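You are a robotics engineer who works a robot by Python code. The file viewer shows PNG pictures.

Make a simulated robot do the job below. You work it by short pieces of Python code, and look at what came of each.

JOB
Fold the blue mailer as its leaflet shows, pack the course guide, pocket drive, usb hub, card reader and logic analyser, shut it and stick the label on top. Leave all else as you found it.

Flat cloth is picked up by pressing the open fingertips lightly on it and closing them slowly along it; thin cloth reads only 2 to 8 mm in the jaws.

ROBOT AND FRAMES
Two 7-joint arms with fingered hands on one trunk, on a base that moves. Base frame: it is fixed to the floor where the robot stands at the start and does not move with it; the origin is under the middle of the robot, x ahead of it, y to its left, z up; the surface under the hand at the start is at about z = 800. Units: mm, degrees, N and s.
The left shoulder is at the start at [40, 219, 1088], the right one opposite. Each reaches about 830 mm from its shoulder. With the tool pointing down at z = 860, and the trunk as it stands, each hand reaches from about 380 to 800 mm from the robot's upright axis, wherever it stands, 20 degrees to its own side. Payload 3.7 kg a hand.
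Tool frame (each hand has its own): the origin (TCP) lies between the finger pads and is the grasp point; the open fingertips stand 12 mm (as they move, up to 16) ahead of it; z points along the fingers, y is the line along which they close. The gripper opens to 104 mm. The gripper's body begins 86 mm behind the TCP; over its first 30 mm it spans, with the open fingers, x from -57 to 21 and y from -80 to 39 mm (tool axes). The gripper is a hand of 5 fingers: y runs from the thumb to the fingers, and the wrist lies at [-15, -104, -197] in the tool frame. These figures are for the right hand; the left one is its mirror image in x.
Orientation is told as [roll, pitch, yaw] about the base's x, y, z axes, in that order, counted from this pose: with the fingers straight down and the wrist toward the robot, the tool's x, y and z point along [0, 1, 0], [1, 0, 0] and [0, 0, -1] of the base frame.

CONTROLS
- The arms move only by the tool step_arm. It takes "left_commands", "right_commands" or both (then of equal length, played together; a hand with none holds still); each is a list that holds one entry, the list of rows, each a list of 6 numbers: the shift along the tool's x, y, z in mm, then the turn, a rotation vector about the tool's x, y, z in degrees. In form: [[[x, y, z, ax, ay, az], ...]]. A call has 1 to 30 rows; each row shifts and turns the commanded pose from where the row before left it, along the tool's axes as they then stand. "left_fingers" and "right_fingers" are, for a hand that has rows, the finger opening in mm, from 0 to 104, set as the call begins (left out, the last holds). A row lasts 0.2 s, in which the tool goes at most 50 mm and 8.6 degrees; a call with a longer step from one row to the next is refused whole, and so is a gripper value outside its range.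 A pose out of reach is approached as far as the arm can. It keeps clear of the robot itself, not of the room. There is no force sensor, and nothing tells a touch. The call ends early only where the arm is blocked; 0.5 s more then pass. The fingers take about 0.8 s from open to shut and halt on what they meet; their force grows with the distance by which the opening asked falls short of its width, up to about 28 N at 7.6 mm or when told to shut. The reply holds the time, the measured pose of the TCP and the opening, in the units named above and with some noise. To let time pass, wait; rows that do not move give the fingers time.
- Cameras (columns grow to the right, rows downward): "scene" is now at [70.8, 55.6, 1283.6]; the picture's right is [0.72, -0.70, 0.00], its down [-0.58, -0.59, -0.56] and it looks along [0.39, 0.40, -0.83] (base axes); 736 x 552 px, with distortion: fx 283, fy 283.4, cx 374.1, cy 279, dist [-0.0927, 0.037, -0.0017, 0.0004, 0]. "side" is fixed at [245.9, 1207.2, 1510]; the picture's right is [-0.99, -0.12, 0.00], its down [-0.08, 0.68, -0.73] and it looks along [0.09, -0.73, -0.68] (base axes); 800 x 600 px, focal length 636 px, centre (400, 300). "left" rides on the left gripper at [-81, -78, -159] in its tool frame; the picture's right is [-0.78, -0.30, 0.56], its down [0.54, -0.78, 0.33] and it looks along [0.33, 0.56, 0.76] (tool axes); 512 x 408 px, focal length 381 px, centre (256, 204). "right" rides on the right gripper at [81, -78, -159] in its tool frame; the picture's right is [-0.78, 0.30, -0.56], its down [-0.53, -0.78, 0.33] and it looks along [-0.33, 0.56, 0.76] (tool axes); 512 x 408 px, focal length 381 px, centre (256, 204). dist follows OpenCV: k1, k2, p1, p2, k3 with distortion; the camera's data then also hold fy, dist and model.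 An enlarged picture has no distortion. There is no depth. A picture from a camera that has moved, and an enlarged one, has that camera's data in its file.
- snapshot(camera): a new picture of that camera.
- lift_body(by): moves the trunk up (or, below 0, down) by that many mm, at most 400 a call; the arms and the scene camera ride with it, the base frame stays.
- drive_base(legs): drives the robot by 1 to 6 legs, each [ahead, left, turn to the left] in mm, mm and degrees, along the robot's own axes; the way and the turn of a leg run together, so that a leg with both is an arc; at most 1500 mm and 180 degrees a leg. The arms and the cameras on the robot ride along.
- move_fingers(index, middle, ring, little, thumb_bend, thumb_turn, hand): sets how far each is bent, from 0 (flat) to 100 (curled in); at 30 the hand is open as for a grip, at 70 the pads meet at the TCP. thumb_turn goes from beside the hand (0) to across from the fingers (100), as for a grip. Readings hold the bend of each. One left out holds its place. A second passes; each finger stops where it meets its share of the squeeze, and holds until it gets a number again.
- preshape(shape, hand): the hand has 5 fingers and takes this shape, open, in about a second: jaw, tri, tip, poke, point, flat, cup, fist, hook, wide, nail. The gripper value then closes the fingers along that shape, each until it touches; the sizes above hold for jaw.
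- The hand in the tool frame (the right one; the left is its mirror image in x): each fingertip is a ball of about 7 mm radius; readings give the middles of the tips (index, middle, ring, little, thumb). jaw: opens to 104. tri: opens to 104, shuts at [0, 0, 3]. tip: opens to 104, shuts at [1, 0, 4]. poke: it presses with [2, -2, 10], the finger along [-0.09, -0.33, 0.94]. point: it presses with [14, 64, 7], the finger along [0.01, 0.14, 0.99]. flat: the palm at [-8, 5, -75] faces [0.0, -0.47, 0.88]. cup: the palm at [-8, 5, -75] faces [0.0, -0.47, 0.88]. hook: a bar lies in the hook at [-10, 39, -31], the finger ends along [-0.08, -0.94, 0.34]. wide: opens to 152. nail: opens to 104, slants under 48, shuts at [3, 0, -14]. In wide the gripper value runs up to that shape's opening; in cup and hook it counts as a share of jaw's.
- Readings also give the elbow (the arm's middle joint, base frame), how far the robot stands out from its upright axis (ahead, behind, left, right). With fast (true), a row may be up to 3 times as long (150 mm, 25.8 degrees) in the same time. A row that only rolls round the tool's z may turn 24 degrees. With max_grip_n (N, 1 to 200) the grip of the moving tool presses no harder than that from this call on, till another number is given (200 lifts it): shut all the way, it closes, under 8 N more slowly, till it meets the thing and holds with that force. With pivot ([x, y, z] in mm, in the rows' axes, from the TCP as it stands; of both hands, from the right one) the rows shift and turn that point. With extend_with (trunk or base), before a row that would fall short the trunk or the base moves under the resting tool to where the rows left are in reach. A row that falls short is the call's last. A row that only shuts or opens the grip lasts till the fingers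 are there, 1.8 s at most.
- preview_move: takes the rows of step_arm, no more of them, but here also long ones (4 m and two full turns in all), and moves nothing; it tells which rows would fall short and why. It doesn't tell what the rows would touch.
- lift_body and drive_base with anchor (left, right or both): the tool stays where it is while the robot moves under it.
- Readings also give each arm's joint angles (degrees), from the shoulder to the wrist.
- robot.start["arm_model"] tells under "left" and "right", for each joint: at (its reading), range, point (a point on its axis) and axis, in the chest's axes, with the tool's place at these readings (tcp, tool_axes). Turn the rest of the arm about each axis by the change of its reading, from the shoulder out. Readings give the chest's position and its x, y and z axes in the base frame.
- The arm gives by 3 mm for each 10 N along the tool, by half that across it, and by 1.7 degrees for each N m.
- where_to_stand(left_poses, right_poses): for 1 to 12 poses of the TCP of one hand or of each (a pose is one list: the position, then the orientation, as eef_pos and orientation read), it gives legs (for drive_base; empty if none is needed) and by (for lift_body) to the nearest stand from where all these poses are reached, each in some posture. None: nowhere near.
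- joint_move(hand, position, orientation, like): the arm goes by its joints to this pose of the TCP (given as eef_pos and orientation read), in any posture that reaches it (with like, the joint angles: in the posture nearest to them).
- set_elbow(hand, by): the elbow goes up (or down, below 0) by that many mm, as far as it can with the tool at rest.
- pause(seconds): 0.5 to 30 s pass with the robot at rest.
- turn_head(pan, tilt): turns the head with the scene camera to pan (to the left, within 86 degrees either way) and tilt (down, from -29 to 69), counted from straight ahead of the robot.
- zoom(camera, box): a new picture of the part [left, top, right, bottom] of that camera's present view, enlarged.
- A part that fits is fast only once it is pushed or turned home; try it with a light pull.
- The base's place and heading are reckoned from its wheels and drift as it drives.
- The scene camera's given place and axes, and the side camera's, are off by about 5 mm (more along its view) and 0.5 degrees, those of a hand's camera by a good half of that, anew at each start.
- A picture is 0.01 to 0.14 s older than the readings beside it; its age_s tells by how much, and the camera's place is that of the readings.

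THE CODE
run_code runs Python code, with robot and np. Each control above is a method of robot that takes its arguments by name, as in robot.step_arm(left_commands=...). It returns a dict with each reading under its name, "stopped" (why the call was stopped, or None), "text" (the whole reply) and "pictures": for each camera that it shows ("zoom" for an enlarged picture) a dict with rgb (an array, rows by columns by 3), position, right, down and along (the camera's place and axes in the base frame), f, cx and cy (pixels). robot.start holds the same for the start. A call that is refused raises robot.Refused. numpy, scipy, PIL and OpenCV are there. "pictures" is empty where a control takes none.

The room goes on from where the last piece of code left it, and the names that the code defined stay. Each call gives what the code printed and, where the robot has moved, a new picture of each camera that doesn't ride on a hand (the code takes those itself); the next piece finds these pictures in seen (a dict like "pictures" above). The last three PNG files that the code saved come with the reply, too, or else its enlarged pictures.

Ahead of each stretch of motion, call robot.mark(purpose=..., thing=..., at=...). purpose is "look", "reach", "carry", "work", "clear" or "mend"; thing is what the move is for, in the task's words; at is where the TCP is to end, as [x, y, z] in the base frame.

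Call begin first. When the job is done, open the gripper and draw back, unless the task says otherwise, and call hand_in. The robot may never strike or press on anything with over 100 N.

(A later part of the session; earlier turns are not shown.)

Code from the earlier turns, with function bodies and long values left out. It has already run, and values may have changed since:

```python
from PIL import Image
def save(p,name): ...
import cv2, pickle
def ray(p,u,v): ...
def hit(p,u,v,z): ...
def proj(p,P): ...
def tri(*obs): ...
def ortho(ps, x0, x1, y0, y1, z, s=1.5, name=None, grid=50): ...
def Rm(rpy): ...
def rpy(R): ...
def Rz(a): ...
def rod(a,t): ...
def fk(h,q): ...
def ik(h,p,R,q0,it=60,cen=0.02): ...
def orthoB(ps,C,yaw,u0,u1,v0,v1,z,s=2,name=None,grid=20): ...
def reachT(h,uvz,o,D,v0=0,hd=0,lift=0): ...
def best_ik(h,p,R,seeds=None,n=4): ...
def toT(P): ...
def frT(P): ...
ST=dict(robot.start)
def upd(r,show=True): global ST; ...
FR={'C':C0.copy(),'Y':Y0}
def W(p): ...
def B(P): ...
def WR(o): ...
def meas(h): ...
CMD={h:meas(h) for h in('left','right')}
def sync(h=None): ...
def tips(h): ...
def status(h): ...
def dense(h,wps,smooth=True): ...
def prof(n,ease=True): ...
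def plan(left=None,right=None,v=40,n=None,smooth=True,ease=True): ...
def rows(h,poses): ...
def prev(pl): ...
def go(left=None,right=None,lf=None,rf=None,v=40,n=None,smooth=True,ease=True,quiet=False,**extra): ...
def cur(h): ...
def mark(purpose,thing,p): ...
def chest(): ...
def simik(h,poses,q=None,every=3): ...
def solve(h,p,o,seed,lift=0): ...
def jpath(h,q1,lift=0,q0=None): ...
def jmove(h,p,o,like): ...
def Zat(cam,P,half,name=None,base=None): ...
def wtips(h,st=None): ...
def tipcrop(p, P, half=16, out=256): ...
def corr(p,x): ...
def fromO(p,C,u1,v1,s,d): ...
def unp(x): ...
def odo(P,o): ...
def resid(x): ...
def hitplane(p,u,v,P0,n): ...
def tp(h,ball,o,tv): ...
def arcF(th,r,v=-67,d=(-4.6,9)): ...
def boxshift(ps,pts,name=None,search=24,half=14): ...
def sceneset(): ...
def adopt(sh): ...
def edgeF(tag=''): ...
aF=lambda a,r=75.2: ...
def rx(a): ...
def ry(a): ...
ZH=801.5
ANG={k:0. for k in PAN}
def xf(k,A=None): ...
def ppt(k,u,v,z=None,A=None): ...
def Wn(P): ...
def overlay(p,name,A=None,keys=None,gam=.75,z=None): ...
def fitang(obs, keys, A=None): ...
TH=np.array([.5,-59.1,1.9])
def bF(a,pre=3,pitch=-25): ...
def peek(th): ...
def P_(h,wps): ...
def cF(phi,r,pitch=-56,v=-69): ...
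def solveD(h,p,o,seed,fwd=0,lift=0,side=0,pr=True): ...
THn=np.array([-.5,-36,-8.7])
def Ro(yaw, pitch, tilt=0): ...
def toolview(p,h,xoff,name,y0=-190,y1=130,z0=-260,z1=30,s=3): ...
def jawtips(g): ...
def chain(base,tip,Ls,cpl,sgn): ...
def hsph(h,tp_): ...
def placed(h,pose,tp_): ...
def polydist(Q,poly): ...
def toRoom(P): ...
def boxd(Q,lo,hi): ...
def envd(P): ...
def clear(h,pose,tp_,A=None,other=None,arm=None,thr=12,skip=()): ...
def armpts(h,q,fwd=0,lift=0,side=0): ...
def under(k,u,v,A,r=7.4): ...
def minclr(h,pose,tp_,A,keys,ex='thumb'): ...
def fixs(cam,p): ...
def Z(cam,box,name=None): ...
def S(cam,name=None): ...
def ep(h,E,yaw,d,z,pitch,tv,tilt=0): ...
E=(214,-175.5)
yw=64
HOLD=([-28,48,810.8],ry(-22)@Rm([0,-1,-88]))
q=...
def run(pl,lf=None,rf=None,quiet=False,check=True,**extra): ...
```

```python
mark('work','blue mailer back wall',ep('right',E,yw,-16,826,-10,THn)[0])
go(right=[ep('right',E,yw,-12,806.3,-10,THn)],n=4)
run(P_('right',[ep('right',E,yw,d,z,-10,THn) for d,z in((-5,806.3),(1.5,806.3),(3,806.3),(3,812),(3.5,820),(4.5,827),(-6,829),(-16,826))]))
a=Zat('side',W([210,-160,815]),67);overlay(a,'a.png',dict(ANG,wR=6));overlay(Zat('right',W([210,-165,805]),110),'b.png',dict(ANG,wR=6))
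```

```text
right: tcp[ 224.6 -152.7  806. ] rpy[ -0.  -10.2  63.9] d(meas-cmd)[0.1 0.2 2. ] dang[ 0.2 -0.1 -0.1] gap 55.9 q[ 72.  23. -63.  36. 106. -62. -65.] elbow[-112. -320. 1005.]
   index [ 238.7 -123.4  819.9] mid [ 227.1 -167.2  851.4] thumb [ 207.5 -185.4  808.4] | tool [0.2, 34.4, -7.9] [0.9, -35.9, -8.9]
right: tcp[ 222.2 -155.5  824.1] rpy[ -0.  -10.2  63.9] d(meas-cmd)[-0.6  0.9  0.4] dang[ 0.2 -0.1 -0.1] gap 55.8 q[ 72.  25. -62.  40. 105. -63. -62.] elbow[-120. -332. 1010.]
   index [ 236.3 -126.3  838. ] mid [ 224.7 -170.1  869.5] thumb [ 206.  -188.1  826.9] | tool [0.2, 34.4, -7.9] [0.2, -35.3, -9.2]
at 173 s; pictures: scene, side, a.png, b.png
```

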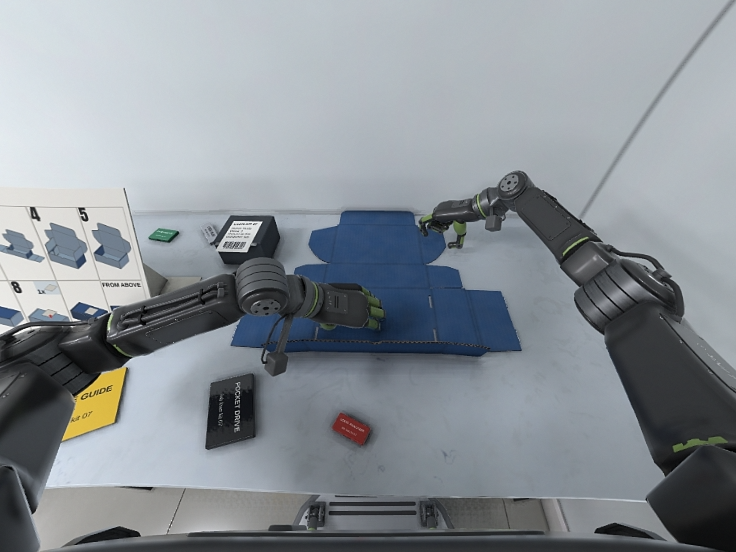

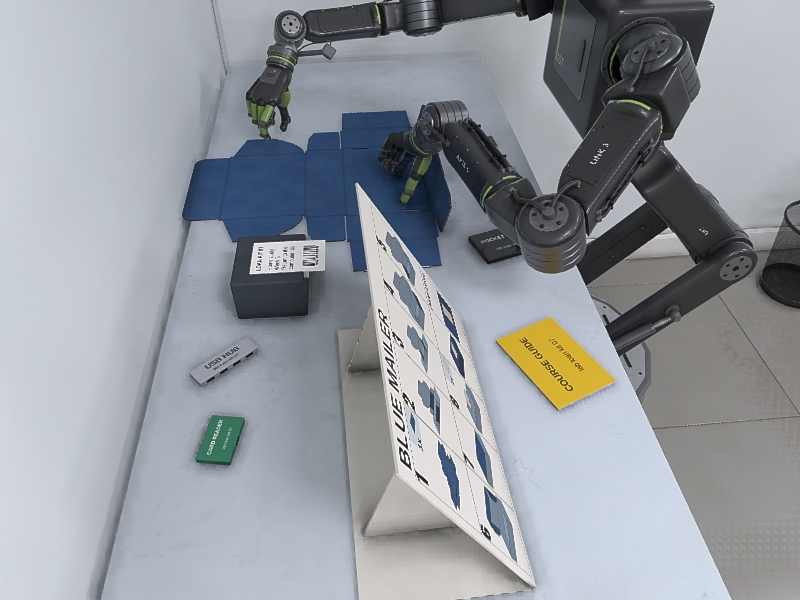

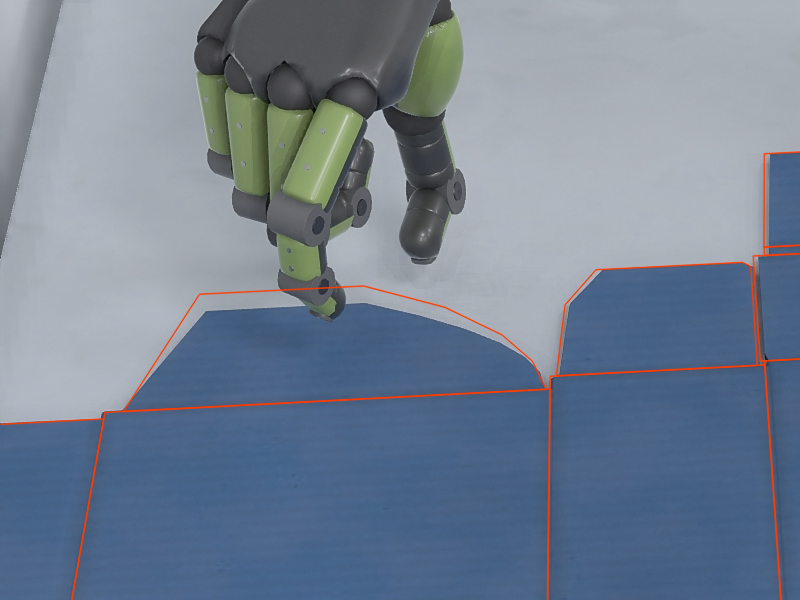

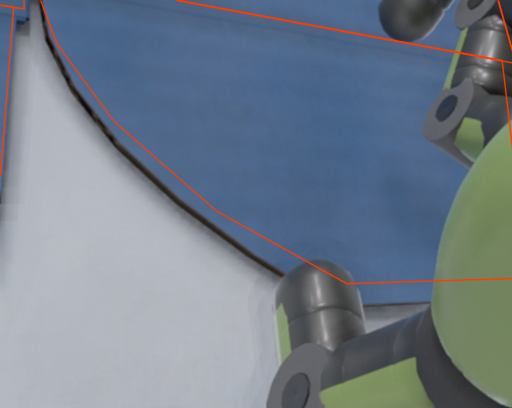

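```python
mark('mend','blue mailer back wall',ep('right',E,yw,4,814,-10,THn)[0])
go(right=[ep('right',E,yw,-13,812,-10,THn),ep('right',E,yw,-11,805.5,-10,THn)],n=4)
go(right=[ep('right',E,yw,3,805.5,-10,THn)],n=4)
def dthumb(): t=tips('right')[4];return (t[0]-E[0])*np.cos(np.radians(yw))+(t[1]-E[1])*np.sin(np.radians(yw)),t[2]
print(dthumb())
def two(A,P=[210,-165,808]):
    return np.hstack([cv2.resize(overlay(Zat('side',W(P),45),None,A),(544,408)),overlay(Zat('right',W(P),80),None,A)])
ims=[two(dict(ANG,wR=0))]
go(right=[ep('right',E,yw,3.5,814,-10,THn)],n=2);print(dthumb())
ims.append(two(dict(ANG,wR=0)));Image.fromarray(np.vstack(ims)).save('a.png')
```

```text
right: tcp[ 225.4 -151.5  805.2] rpy[ -0.  -10.2  63.9] d(meas-cmd)[0.5 0.4 2. ] dang[ 0.2 -0.1 -0.1] gap 55.2 q[ 71.  23. -62.  36. 105. -62. -65.] elbow[-115. -319. 1002.]
   index [ 239.5 -122.3  819.1] mid [ 228.  -166.1  850.6] thumb [ 209.1 -184.5  808.2] | tool [0.2, 34.4, -7.9] [0.2, -35.7, -9.5]
right: tcp[ 231.2 -142.7  807.9] rpy[-0.1 -9.8 63.8] d(meas-cmd)[ 0.1 -3.3  4.7] dang[-0.2 -0.  -0.2] gap 56.2 q[ 72.  20. -62.  32. 104. -62. -66.] elbow[-106. -303. 1010.]
   index [ 245.3 -113.4  821.5] mid [ 233.8 -156.9  853.4] thumb [ 213.2 -176.5  809.7] | tool [0.2, 34.4, -7.9] [1.2, -37.4, -8.3]
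(np.float64(-1.2612262676018702), np.float64(809.7109739990227))
right: tcp[ 228.4 -141.7  810.8] rpy[ 0.  -9.9 63.8] d(meas-cmd)[-2.9 -2.8 -0.9] dang[-0.1  0.  -0.2] gap 56.8 q[ 72.  21. -62.  34. 104. -62. -64.] elbow[-110. -309. 1009.]
   index [ 242.6 -112.4  824.5] mid [ 231.1 -156.   856.3] thumb [ 212.1 -175.3  812.5] | tool [0.2, 34.4, -7.9] [-0.2, -36.5, -8.1]
(np.float64(-0.6165224360406125), np.float64(812.5039733816552))
at 176 s; pictures: scene, side, a.png
```

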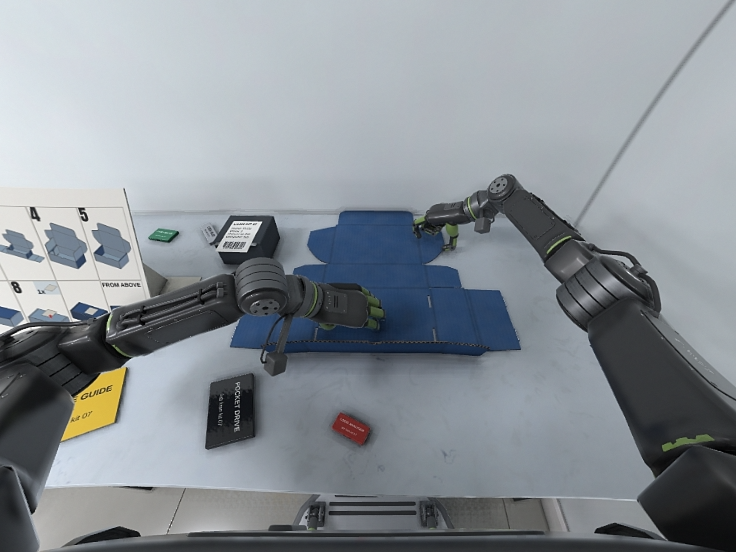

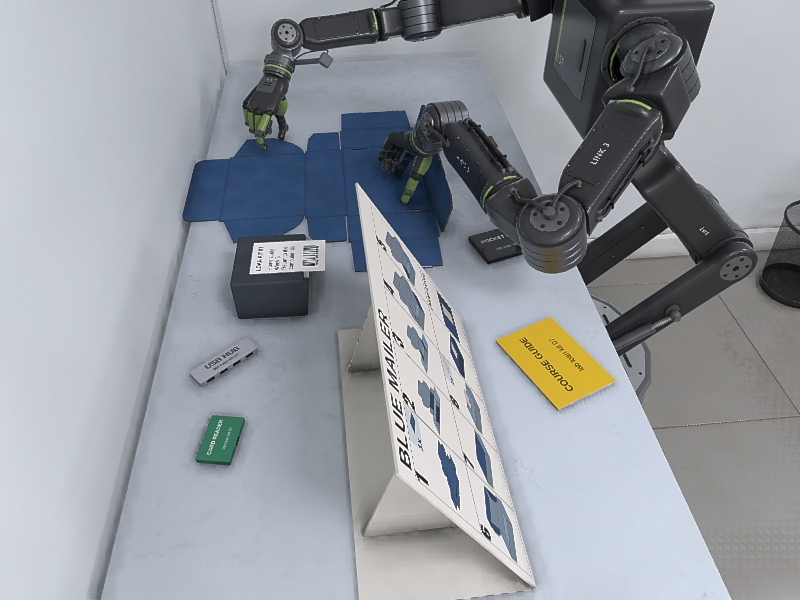

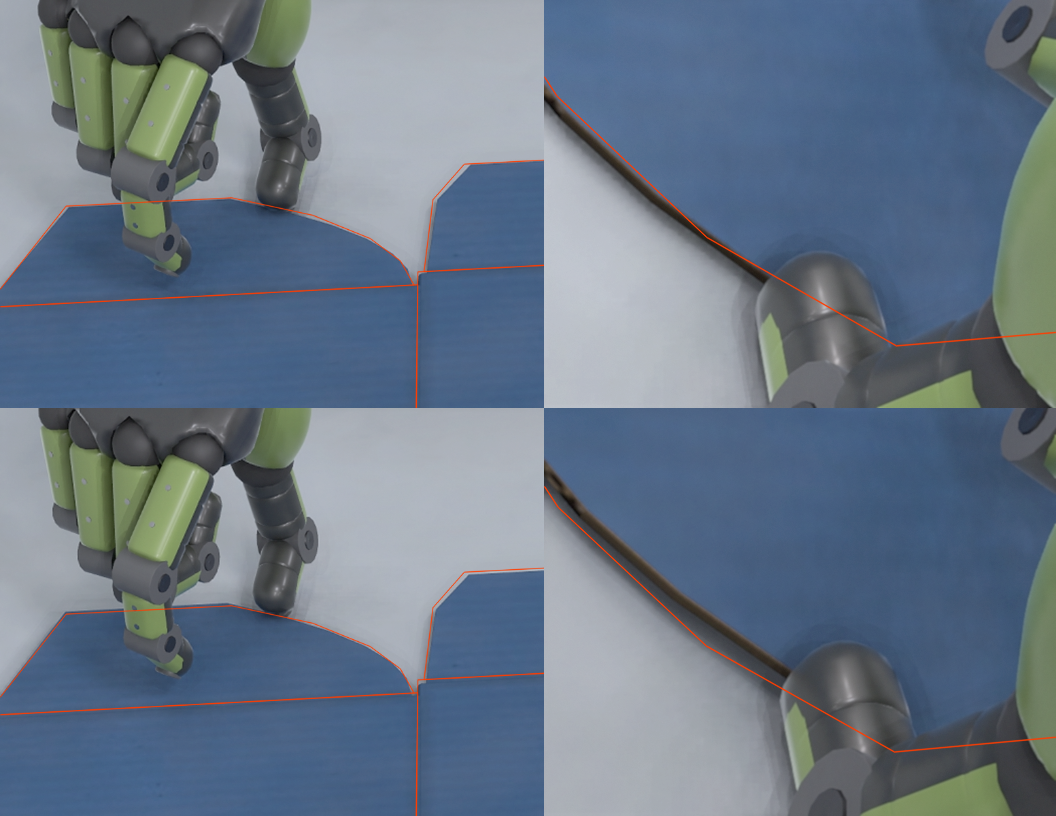

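```python
mark('work','blue mailer back wall',ep('right',E,yw,-12,820,-10,THn)[0])
go(right=[ep('right',E,yw,4.5,821,-10,THn)],n=2);print(dthumb())
ims=[two(dict(ANG,wR=0))]
run(P_('right',[ep('right',E,yw,d,z,-10,THn) for d,z in((1,820.5),(-3,820),(-8,820),(-13,820))]))
ims.append(two(dict(ANG,wR=0)));Image.fromarray(np.vstack(ims)).save('a.png')
ss=[Z('scene',b) for b in ([220,195,530,428],[385,245,530,354],[300,195,450,307])]
sh=boxshift(ss,[(75,-289),(-70,-289),(285,184),(228,184),(140,-200),(380,100),(380,-100),(-70,289)])
```

```text
right: tcp[ 230.6 -137.   819.1] rpy[ -0.  -10.2  64. ] d(meas-cmd)[-1.1  1.   0.4] dang[ 0.2 -0.1  0. ] gap 55.7 q[ 73.  21. -61.  35. 104. -63. -63.] elbow[-109. -309. 1012.]
   index [ 244.7 -107.8  833. ] mid [ 233.2 -151.6  864.5] thumb [ 215.  -169.5  822.3] | tool [0.2, 34.4, -7.9] [-0.2, -34.9, -9.5]
(np.float64(5.82153671424125), np.float64(822.2696008385543))
right: tcp[ 224.3 -153.4  818.5] rpy[ -0.  -10.2  63.9] d(meas-cmd)[0.2 0.3 0.8] dang[ 0.2 -0.1 -0.1] gap 55.7 q[ 72.  24. -61.  38. 104. -63. -63.] elbow[-113. -324. 1008.]
   index [ 238.4 -124.2  832.4] mid [ 226.9 -168.   863.9] thumb [ 208.6 -185.9  821.7] | tool [0.2, 34.4, -7.9] [-0.2, -34.9, -9.5]
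(75, -289) [3. 2.] 1.0
(-70, -289) [3.  0.5] 0.99
(285, 184) [11. 24.] 0.59
(228, 184) [23.  1.] 0.29
(140, -200) [2. 3.] 1.0
(380, 100) [-1.   5.5] 0.99
(380, -100) [0.5 5. ] 0.99
(-70, 289) [-3.  1.] 0.98
shift [-0.1  1.4] turn 0.58
at 180 s; pictures: scene, side, a.png
```

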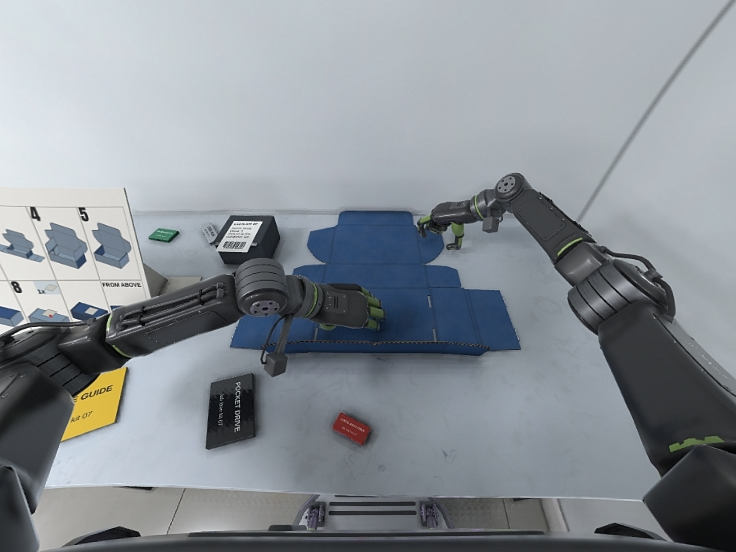

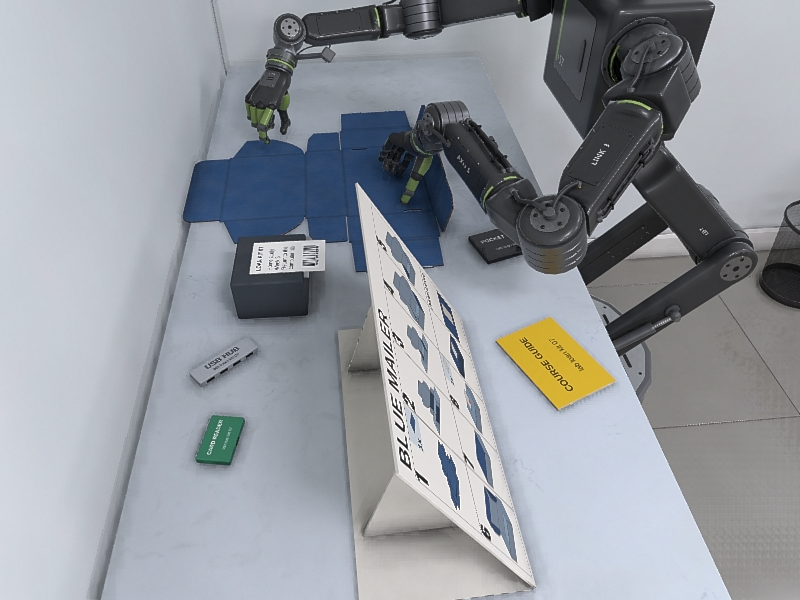

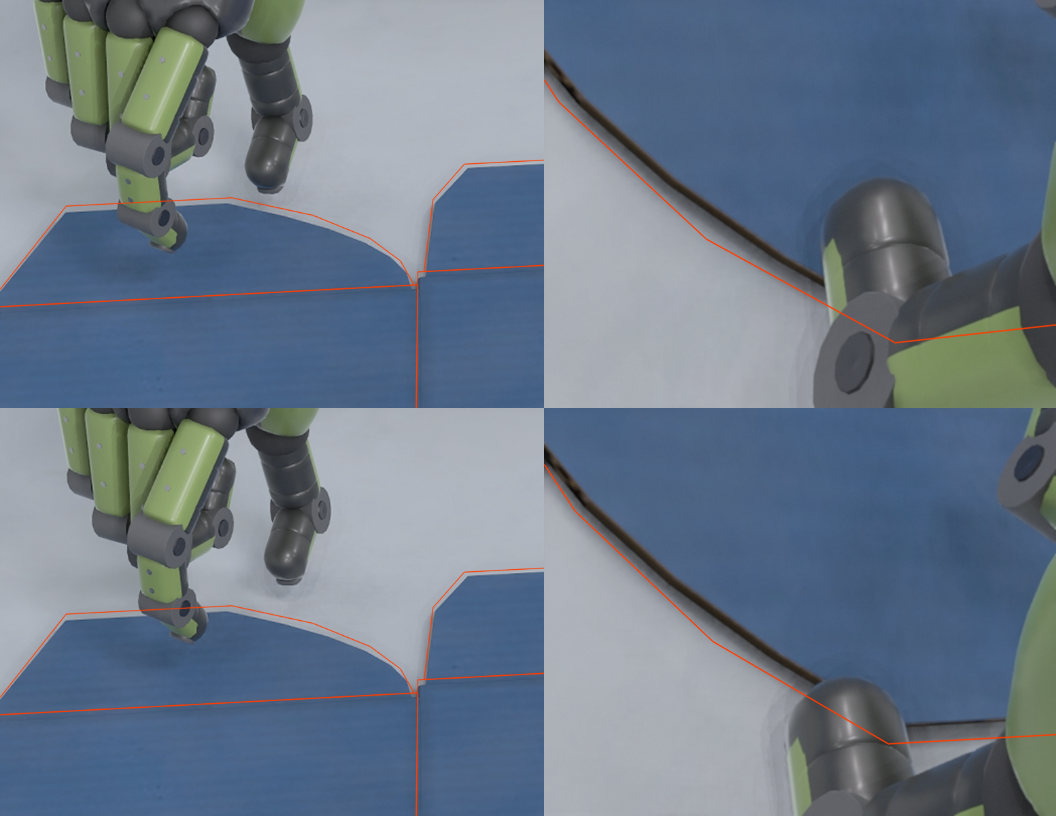

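```python
adopt(sh)
ql=np.array(ST['left_joint angles'])
for yaw in(0,):
  for v in (0,40):
    for a in (([-96,v,905],[0,-14,yaw]),([-96,v,855],[0,-14,yaw]),([-92,v,935],[0,-14,yaw]),([-50,v,812],[0,0,yaw]),([-96,v,855],[0,-30,yaw]),([-96,v,935],[0,-30,yaw])):
        solveD('left',*a,ql)
pl=plan(left=[([-28,48,880],HOLD[1]),([-70,30,915],[0,-10,-30]),([-96,20,905],[0,-14,0]),([-96,20,855],[0,-14,0]),([-92,20,935],[0,-14,0])],v=45);prev(pl)
print(ST['left_joint angles'])
```

```text
left [-96   0 905] [  0. -14.   0.] err 0 m 1 [  14.  -17.  -50.  137.  -42. -114.   18.] elb [-324.  112.  805.] wr [-245.   15. 1071.]
left [-96   0 855] [  0. -14.   0.] err 0 m 9 [   6.  -11.  -51.  135.  -40. -104.   25.] elb [-362.  147.  787.] wr [-245.   15. 1021.]
left [-92   0 935] [  0. -14.   0.] err 0 m 7 [ 108.   10. -100.  137.   55. -103.  125.] elb [-105.  261. 1185.] wr [-241.   15. 1101.]
left [-50   0 812] [0. 0. 0.] err 0 m 9 [  61.   18.  -80.  121.   28. -106.   87.] elb [-137.  301.  946.] wr [-154.   15. 1009.]
left [-96   0 855] [  0. -30.   0.] err 0 m 8 [ -2.  -2. -59. 136. -53. -85.  35.] elb [-408.  194.  776.] wr [-285.   15.  974.]
left [-96   0 935] [  0. -30.   0.] err 0 m 3 [  5. -16. -58. 141. -55. -97.  18.] elb [-370.  120.  793.] wr [-285.   15. 1054.]
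left [-96  40 905] [  0. -14.   0.] err 1 m 1 [  88.   20.  -94.  143.   39. -114.  113.] elb [-103.  311. 1078.] wr [-245.   55. 1071.]
left [-96  40 855] [  0. -14.   0.] err 0 m 3 [   8.   -4.  -47.  141.  -34. -107.   25.] elb [-351.  187.  781.] wr [-245.   55. 1021.]
left [-92  40 935] [  0. -14.   0.] err 0 m 1 [ 108.   19. -102.  143.   53. -101.  123.] elb [-115.  306. 1184.] wr [-241.   55. 1101.]
left [-50  40 812] [0. 0. 0.] err 0 m 12 [  60.   26.  -79.  126.   29. -103.   86.] elb [-150.  343.  951.] wr [-154.   55. 1009.]
left [-96  40 855] [  0. -30.   0.] err 0 m 2 [ -3.   4. -54. 142. -48. -85.  34.] elb [-414.  228.  775.] wr [-285.   55.  974.]
left [-96  40 935] [  0. -30.   0.] err 31 m 1 [  4. -12. -53. 143. -50. -97.  14.] elb [-374.  141.  787.] wr [-273.   37. 1041.]
every row is in reach
left fingertips at the last pose, as now bent (base frame): [[367.0, 107.0, 943.0], [363.0, 123.0, 943.0], [358.0, 140.0, 947.0], [352.0, 154.0, 962.0], [272.0, 90.0, 920.0]]
[57.0, 42.8, -69.9, 121.2, 60.5, -55.9, -22.7]
at 180 s; pictures: scene, side
```

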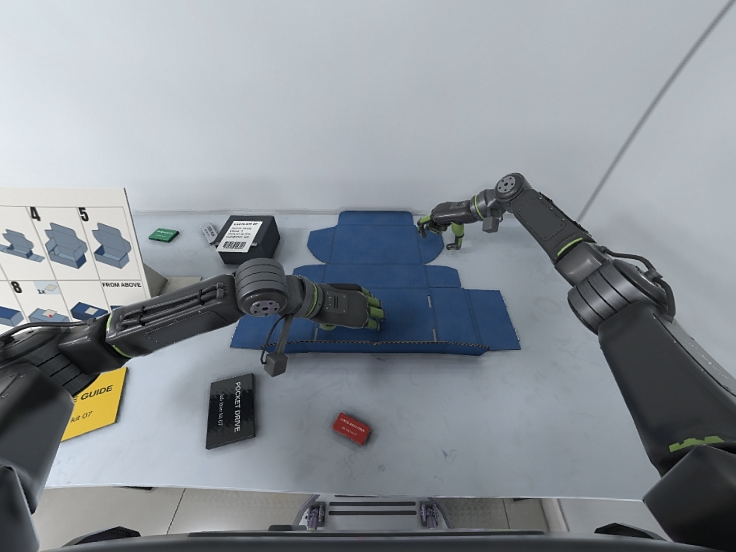

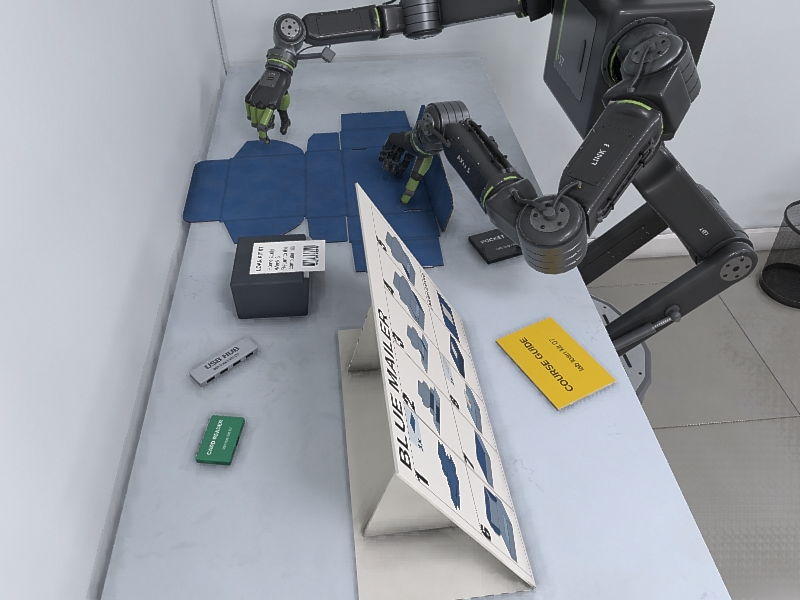

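```python
def chk(pl,tl='jaw',tr='thumb',A=None,thr=8,step=2,skip=()):
    n=len(next(iter(pl.values())));Ry=Rz(-FR['Y'])
    for i in list(range(0,n-1,step))+[n-1]:
        ps={h:((B(pl[h][i][0]),Ry@pl[h][i][1]) if h in pl else cur(h)) for h in('left','right')};T={'left':tl,'right':tr}
        for h in pl:
            o='left' if h=='right' else 'right';c=clear(h,ps[h],T[h],A,(o,ps[o],T[o]),thr=thr,skip=skip)
            if c: print(i,h,dict(list(c.items())[:6]))
PW=ppt('F',-81.3-54,25,ZH);print(PW)
pl=plan(left=[([-28,48,880],HOLD[1]),([-60,35,925],[0,-8,-45]),([-106,25,915],[0,-14,0]),(PW,[0,-14,0])],right=[ep('right',E,yw,-35,835,-25,TH),ep('right',E,yw,-30,813,-55,TH)],v=42)
chk(pl,jawtips(50),'nail')
mark('reach','blue mailer front wall',PW)
run(pl,lf=50,rf=104)
r=upd(robot.move_fingers(index=95,hand='right'));print(ST['right_fingertips'])
overlay(S('left'),'a.png');overlay(Z('side',[370,130,503,230]),'b.png')
```

```text
[-94.5  25.  853.9]
0 right {'table:thumbtip': 1, 'table:thumb': 8}
16 right {'table:thumbtip': 6}
17 right {'table:thumbtip': 6}
left: tcp[-94.9  24.5 855.1] rpy[  0.1 -14.2   0.2] d(meas-cmd)[-0.4 -0.5  1.2] dang[ 0.1 -0.2  0.2] gap 50.0 q[  92.   13. -110.  139.   36. -107.  125.] elbow[ -95.  281. 1098.]
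   index [-62.3  18.8 859.3] mid [-63.2  35.7 859. ] thumb [-125.6   24.3  843.6] | tool [-5.9, 32.7, 3.9] [-0.1, -32.5, 3.6]
right: tcp[ 214.6 -173.9  861.6] rpy[ -0.3 -55.1  64. ] d(meas-cmd)[-0.8 -0.3 -0.9] dang[ 0.  -0.2 -0.2] gap 94.4 q[ 54.  27. -33.  36. 136. -68. -98.] elbow[-156. -346.  935.]
   index [ 229.7 -143.1  907.9] mid [ 204.5 -214.   885.4] thumb [ 201.1 -203.3  812.2] | tool [0.0, 57.6, 1.6] [-0.7, -59.0, 1.7]
[[7.2, 9.7, 2.9], [-8.7, -3.7, -46.8], [-25.1, -8.0, -55.5], [-36.8, -7.7, -62.0], [-0.1, -60.6, 1.1]]
at 186 s; pictures: scene, side, a.png, b.png
```

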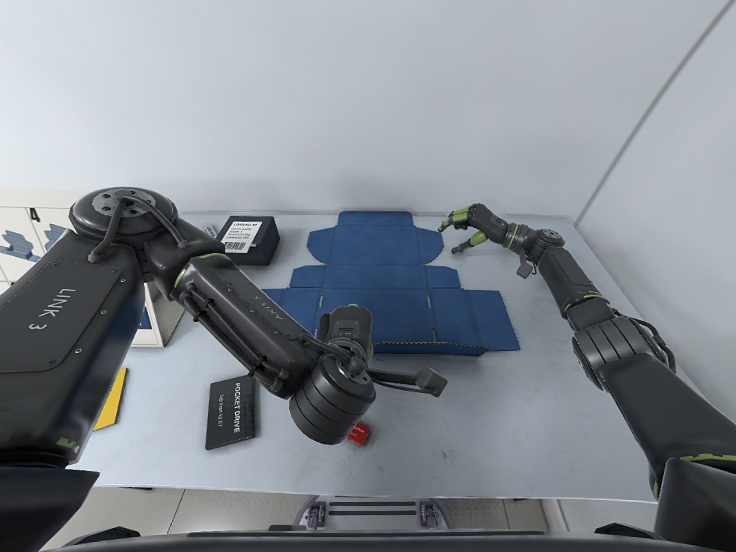

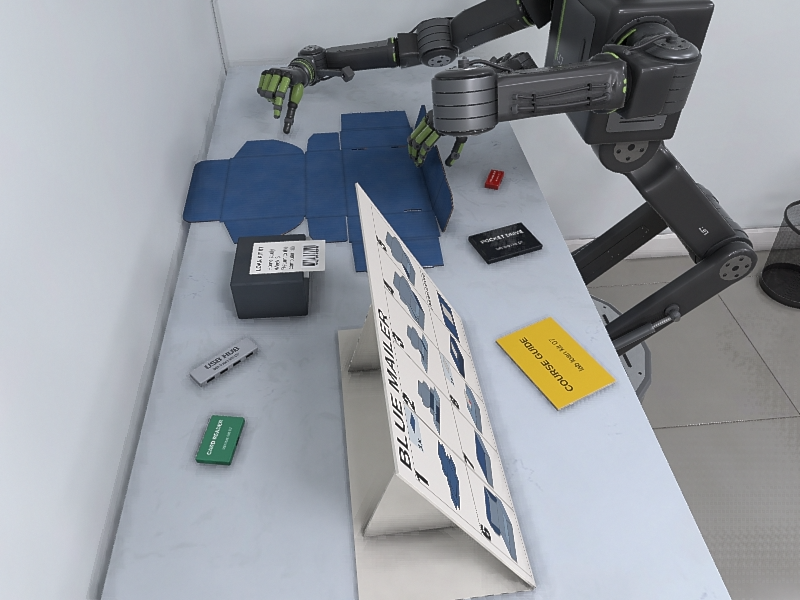

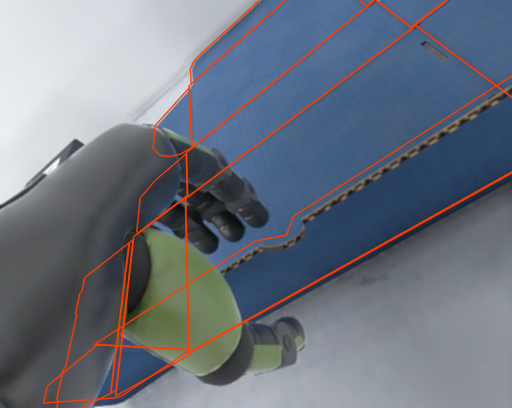

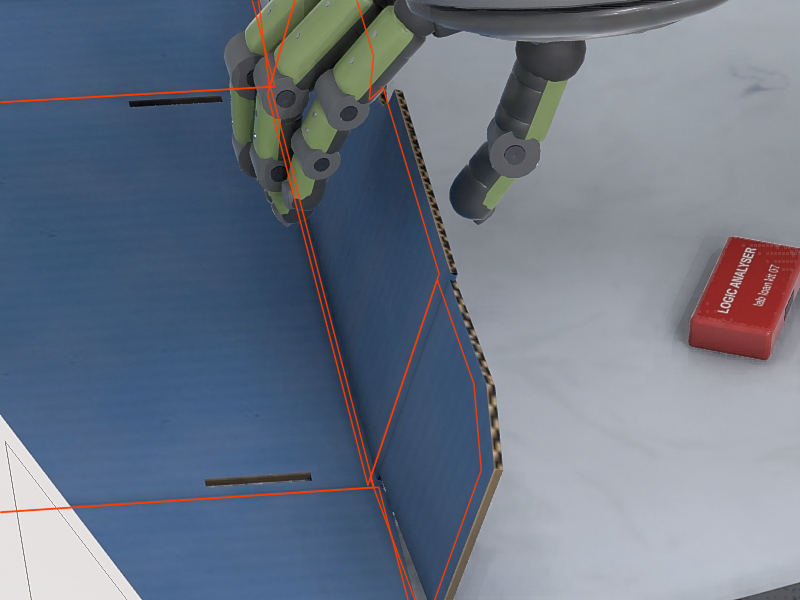

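```python
ANG['F']=74
mark('carry','blue mailer',[-88,25,935])
go(left=[([-96,25,854],[0,-14,0])],lf=0,n=1,max_grip_n=7)
print(ST['right_fingertips'],ST['right_bend'])
go(left=[([-88,25,935],[0,-5,0])],n=8)
Z('side',[180,90,480,315],'a.png');S('right','b.png')
```

```text
left: tcp[-97.6  26.2 855.8] rpy[  0.1 -14.4   0.1] d(meas-cmd)[-1.6  1.2  1.8] dang[ 0.1 -0.4  0.1] gap 37.4 q[  94.   13. -111.  139.   36. -106.  127.] elbow[ -96.  277. 1104.]
   index [-74.2  20.5 857. ] mid [-72.3  37.1 858.2] thumb [-122.1   26.2  846.9] | tool [-5.7, 23.0, 4.7] [0.1, -25.9, 2.5]
[[3.6, -10.7, -10.1], [-8.7, -3.7, -46.8], [-25.1, -8.0, -55.5], [-36.8, -7.7, -62.0], [0.3, -58.5, 2.4]] [78.0, 93.0, 95.0, 96.0, 33.0, 97.0]
left: tcp[-88.7  26.2 936.2] rpy[ 0.  -4.9  0.2] d(meas-cmd)[-0.7  1.2  1.2] dang[-0.   0.1  0.2] gap 0.1 q[105.  20. -95. 136.  62. -98. 115.] elbow[-115.  315. 1174.]
   index [-85.3  19.9 932.2] mid [-85.2  37.3 931.6] thumb [-100.7   25.8  932.3] | tool [-6.3, 3.0, 4.3] [-0.4, -12.3, 2.9]
at 189 s; pictures: scene, side, a.png, b.png
```

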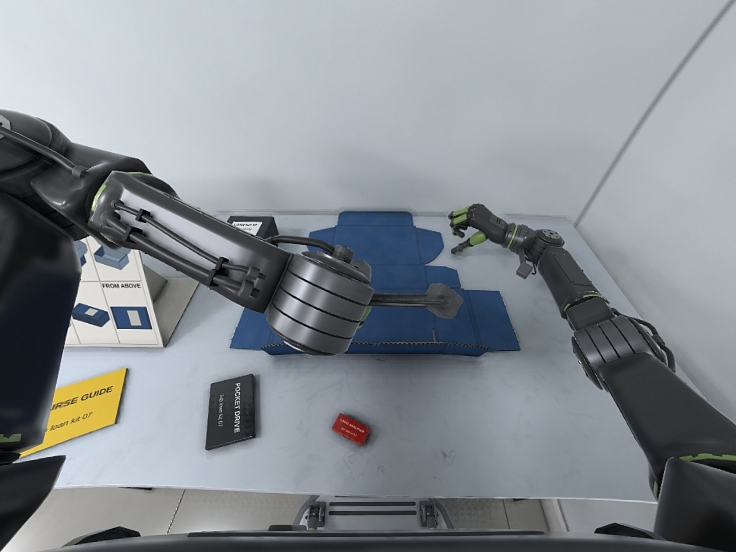

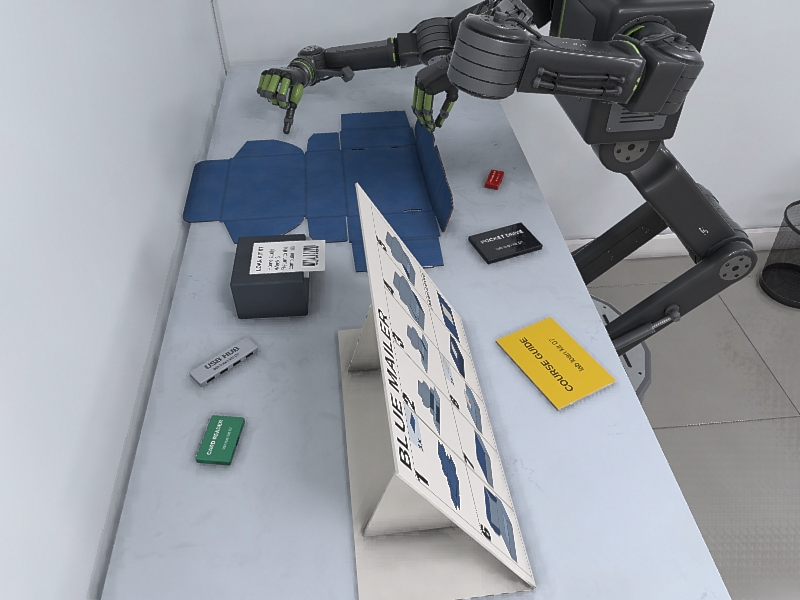

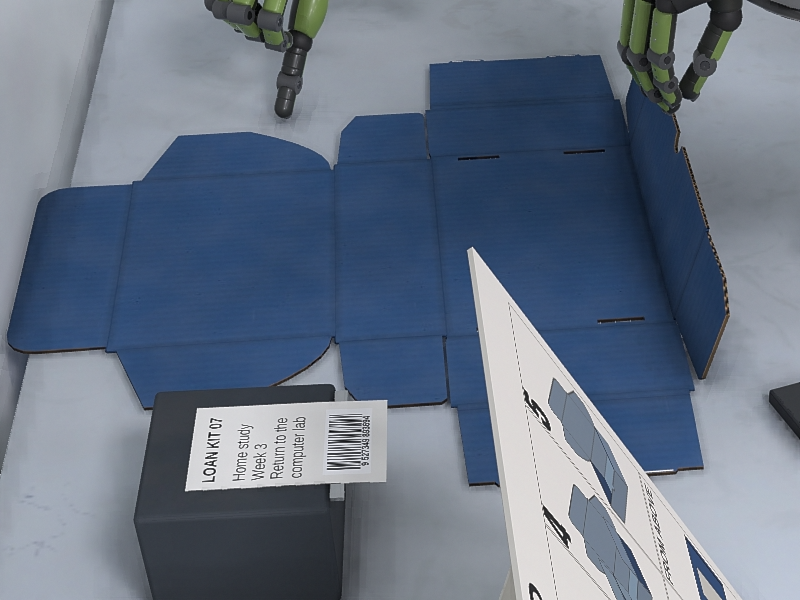

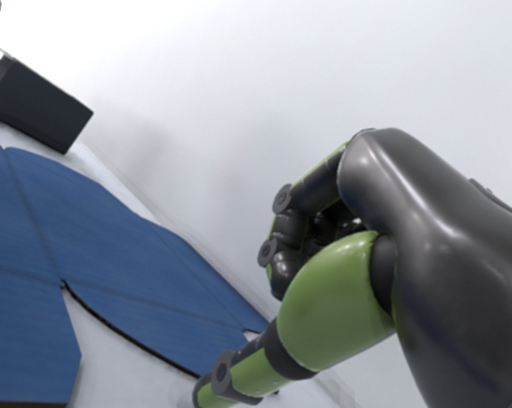

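```python
def grip(h,g,N=None,tries=3):
    kw={h+'_commands':[[[0.]*6]],h+'_fingers':float(g)}
    if N is not None: kw['max_grip_n']=N
    r=upd(robot.step_arm(**kw));print(h,'gap',ST[h+'_finger_gap'],'t',ST['time_s'],ST[h+'_fingertips']);return r
mark('mend','blue mailer front wall',[-96,25,853])
go(left=[([-106,25,905],[0,-14,0]),([-96,25,853],[0,-15,0])],lf=30,n=7,max_grip_n=10)
grip('left',0,10);status('left')
Z('side',[370,130,503,230],'b.png')
```

```text
left: tcp[-98.3  25.6 853.7] rpy[ -0.2 -14.7   0. ] d(meas-cmd)[-2.3  0.6  0.7] dang[-0.2  0.3 -0. ] gap 29.9 q[ 101.    9. -117.  140.   40. -102.  135.] elbow[ -98.  257. 1145.]
   index [-75.9  20.2 855.5] mid [-75.9  36.3 855. ] thumb [-119.5   25.7  844.3] | tool [-5.4, 22.1, 4.0] [0.1, -22.9, 3.7]
left gap 0.0 t 192.2 [[-5.8, 4.9, 3.9], [10.2, 5.0, 3.5], [26.1, 5.8, -0.5], [42.7, 3.7, -12.7], [0.1, -9.2, 3.0]]
left: tcp[-99.5  25.1 853.5] rpy[ -0.1 -14.7  -0.1] d(meas-cmd)[-3.5  0.1  0.5] dang[-0.1  0.3 -0.1] gap 0.0 q[ 101.    9. -117.  139.   40. -102.  134.] elbow[ -96.  257. 1148.]
   index [-93.8  19.3 851. ] mid [-93.8  35.3 851.4] thumb [-107.7   25.2  848.3] | tool [-5.8, 4.9, 3.9] [0.1, -9.2, 3.0]
at 192 s; pictures: scene, side, b.png
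```

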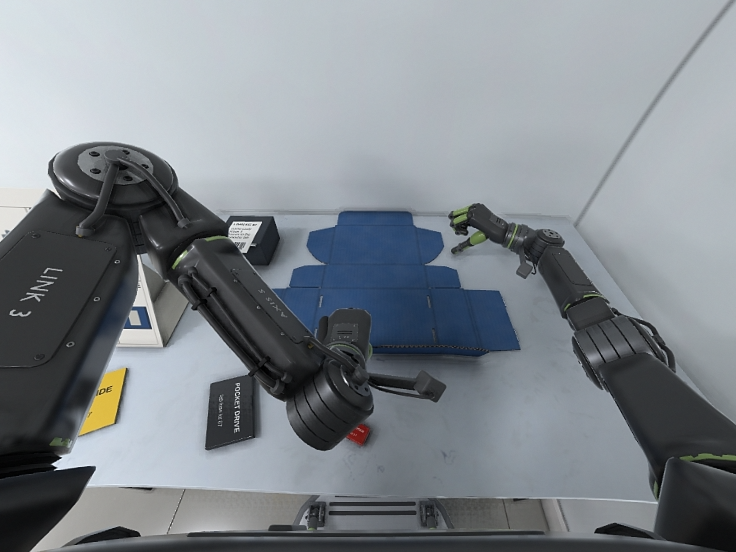

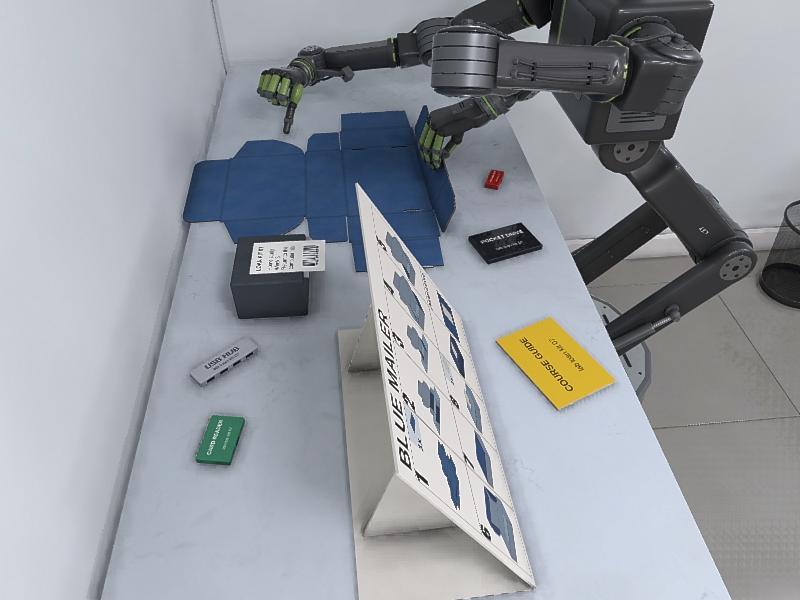

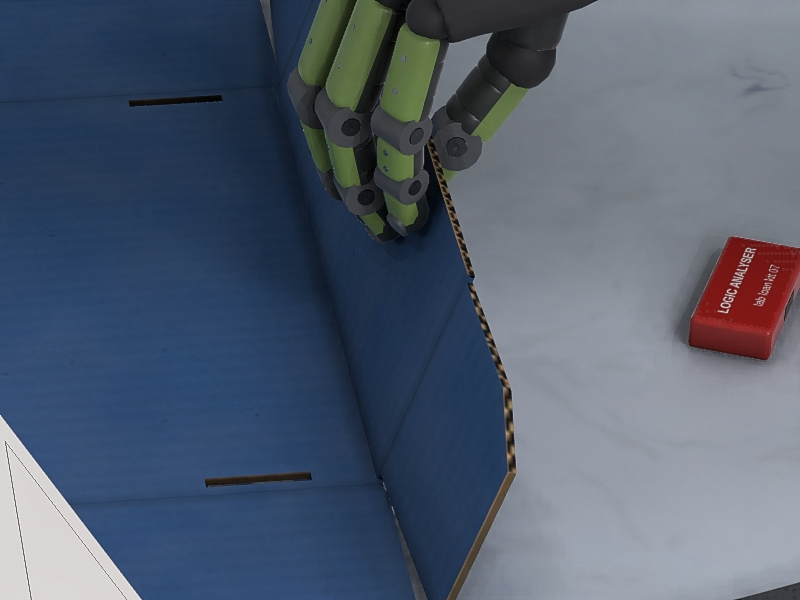

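```python
mark('carry','blue mailer',[-88,25,935])
go(left=[([-88,25,935],[0,-5,0])],n=7)
sd=Z('side',[180,90,480,315],'a.png');hr=S('right','b.png');sc=Z('scene',[385,190,530,299],'c.png')
```

```text
left: tcp[-87.6  24.9 937.8] rpy[-0.1 -4.9 -0.2] d(meas-cmd)[ 0.4 -0.1  2.8] dang[-0.1  0.1 -0.2] gap 0.0 q[111.  19. -99. 135.  64. -93. 117.] elbow[-122.  313. 1199.]
   index [-83.4  18.1 934.6] mid [-82.5  35.3 935.8] thumb [-95.2  25.  933.5] | tool [-6.8, 4.0, 3.6] [0.1, -7.9, 3.6]
at 194 s; pictures: scene, side, a.png, b.png, c.png
```

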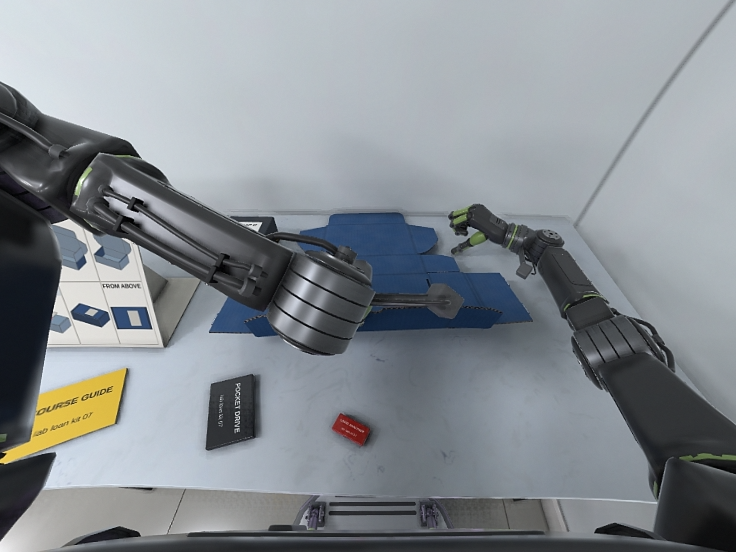

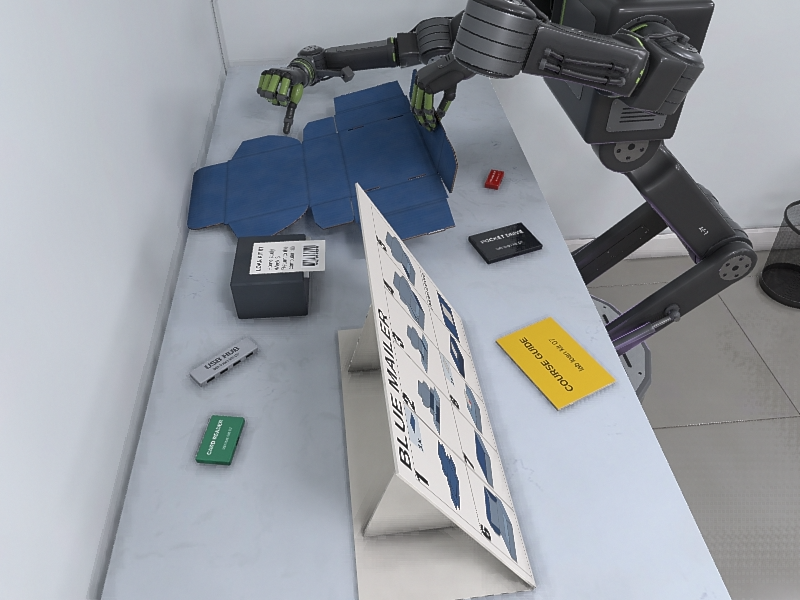

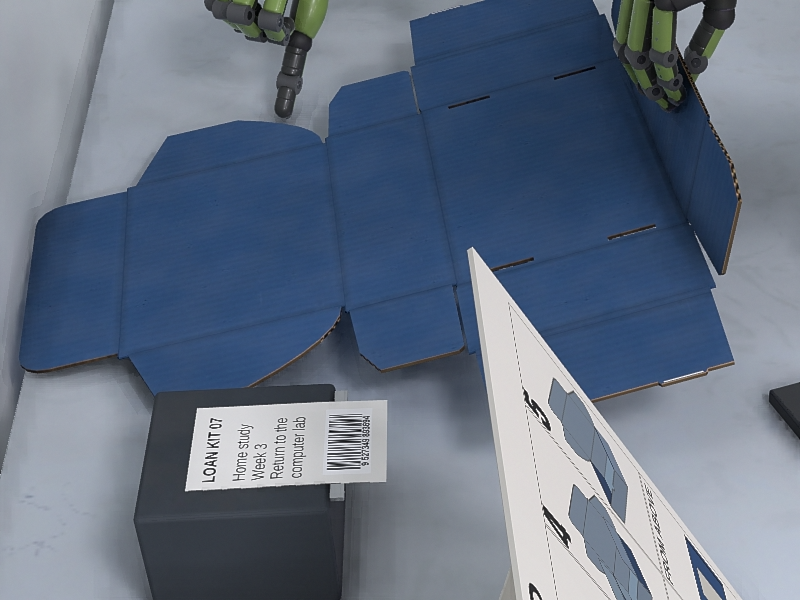

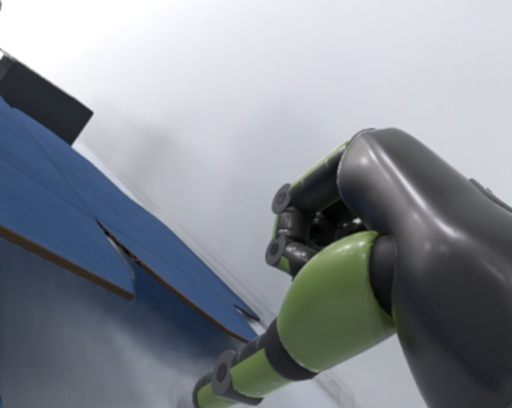

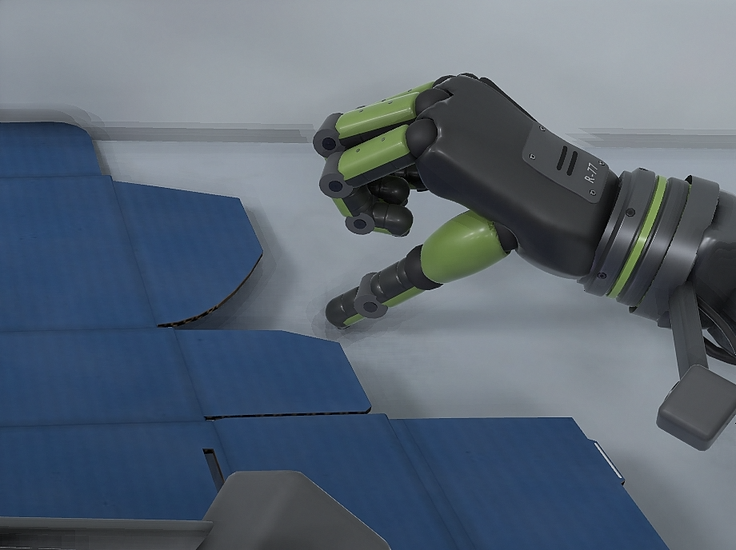

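```python
pts={k:tri((sd,*a),(sc,*b)) for k,(a,b) in dict(c227=((240,121),(262,254)),c287=((168,137),(239,198)),V=((325,141),(158,326)),ear=((340,88),(338,342))).items()}
for k,(X,e) in pts.items(): print(k,B(X),e)
c227=B(pts['c227'][0]);tgt=c227+[-10,22,0];print(tgt)
if c227[2]>815:
    mark('reach','blue mailer back wall',tp('right',[tgt[0],tgt[1],811],Ro(66,-58),TH)[0])
    go(right=[tp('right',[tgt[0]-12,tgt[1]-28,811],Ro(66,-57),TH),tp('right',[tgt[0],tgt[1],811],Ro(66,-58),TH)],n=5)
    S('right','b.png');Z('scene',[385,190,530,299],'c.png')
```

```text
c227 [ 230.8 -163.3  824.4] [0.3, 0.3]
c287 [ 289.9 -160.3  815.6] [0.5, 0.5]
V [ 160.9 -100.5  836.7] [0.2, 0.2]
ear [ 148.8 -185.6  837.4] [0.6, 0.6]
[ 220.8 -141.3  824.4]
right: tcp[ 232.5 -112.8  863.7] rpy[ -0.3 -58.4  66.3] d(meas-cmd)[-0.9  1.6  1.6] dang[ 0.3 -0.3  0.1] gap 54.6 q[  60.   16.  -32.   22.  135.  -72. -104.] elbow[-128. -290.  954.]
   index [ 209.5 -155.2  878.4] mid [ 223.4 -154.5  885.1] thumb [ 221.5 -140.6  812. ] | tool [3.7, -12.7, -48.7] [-1.1, -59.7, 1.6]
at 195 s; pictures: scene, side, b.png, c.png
```

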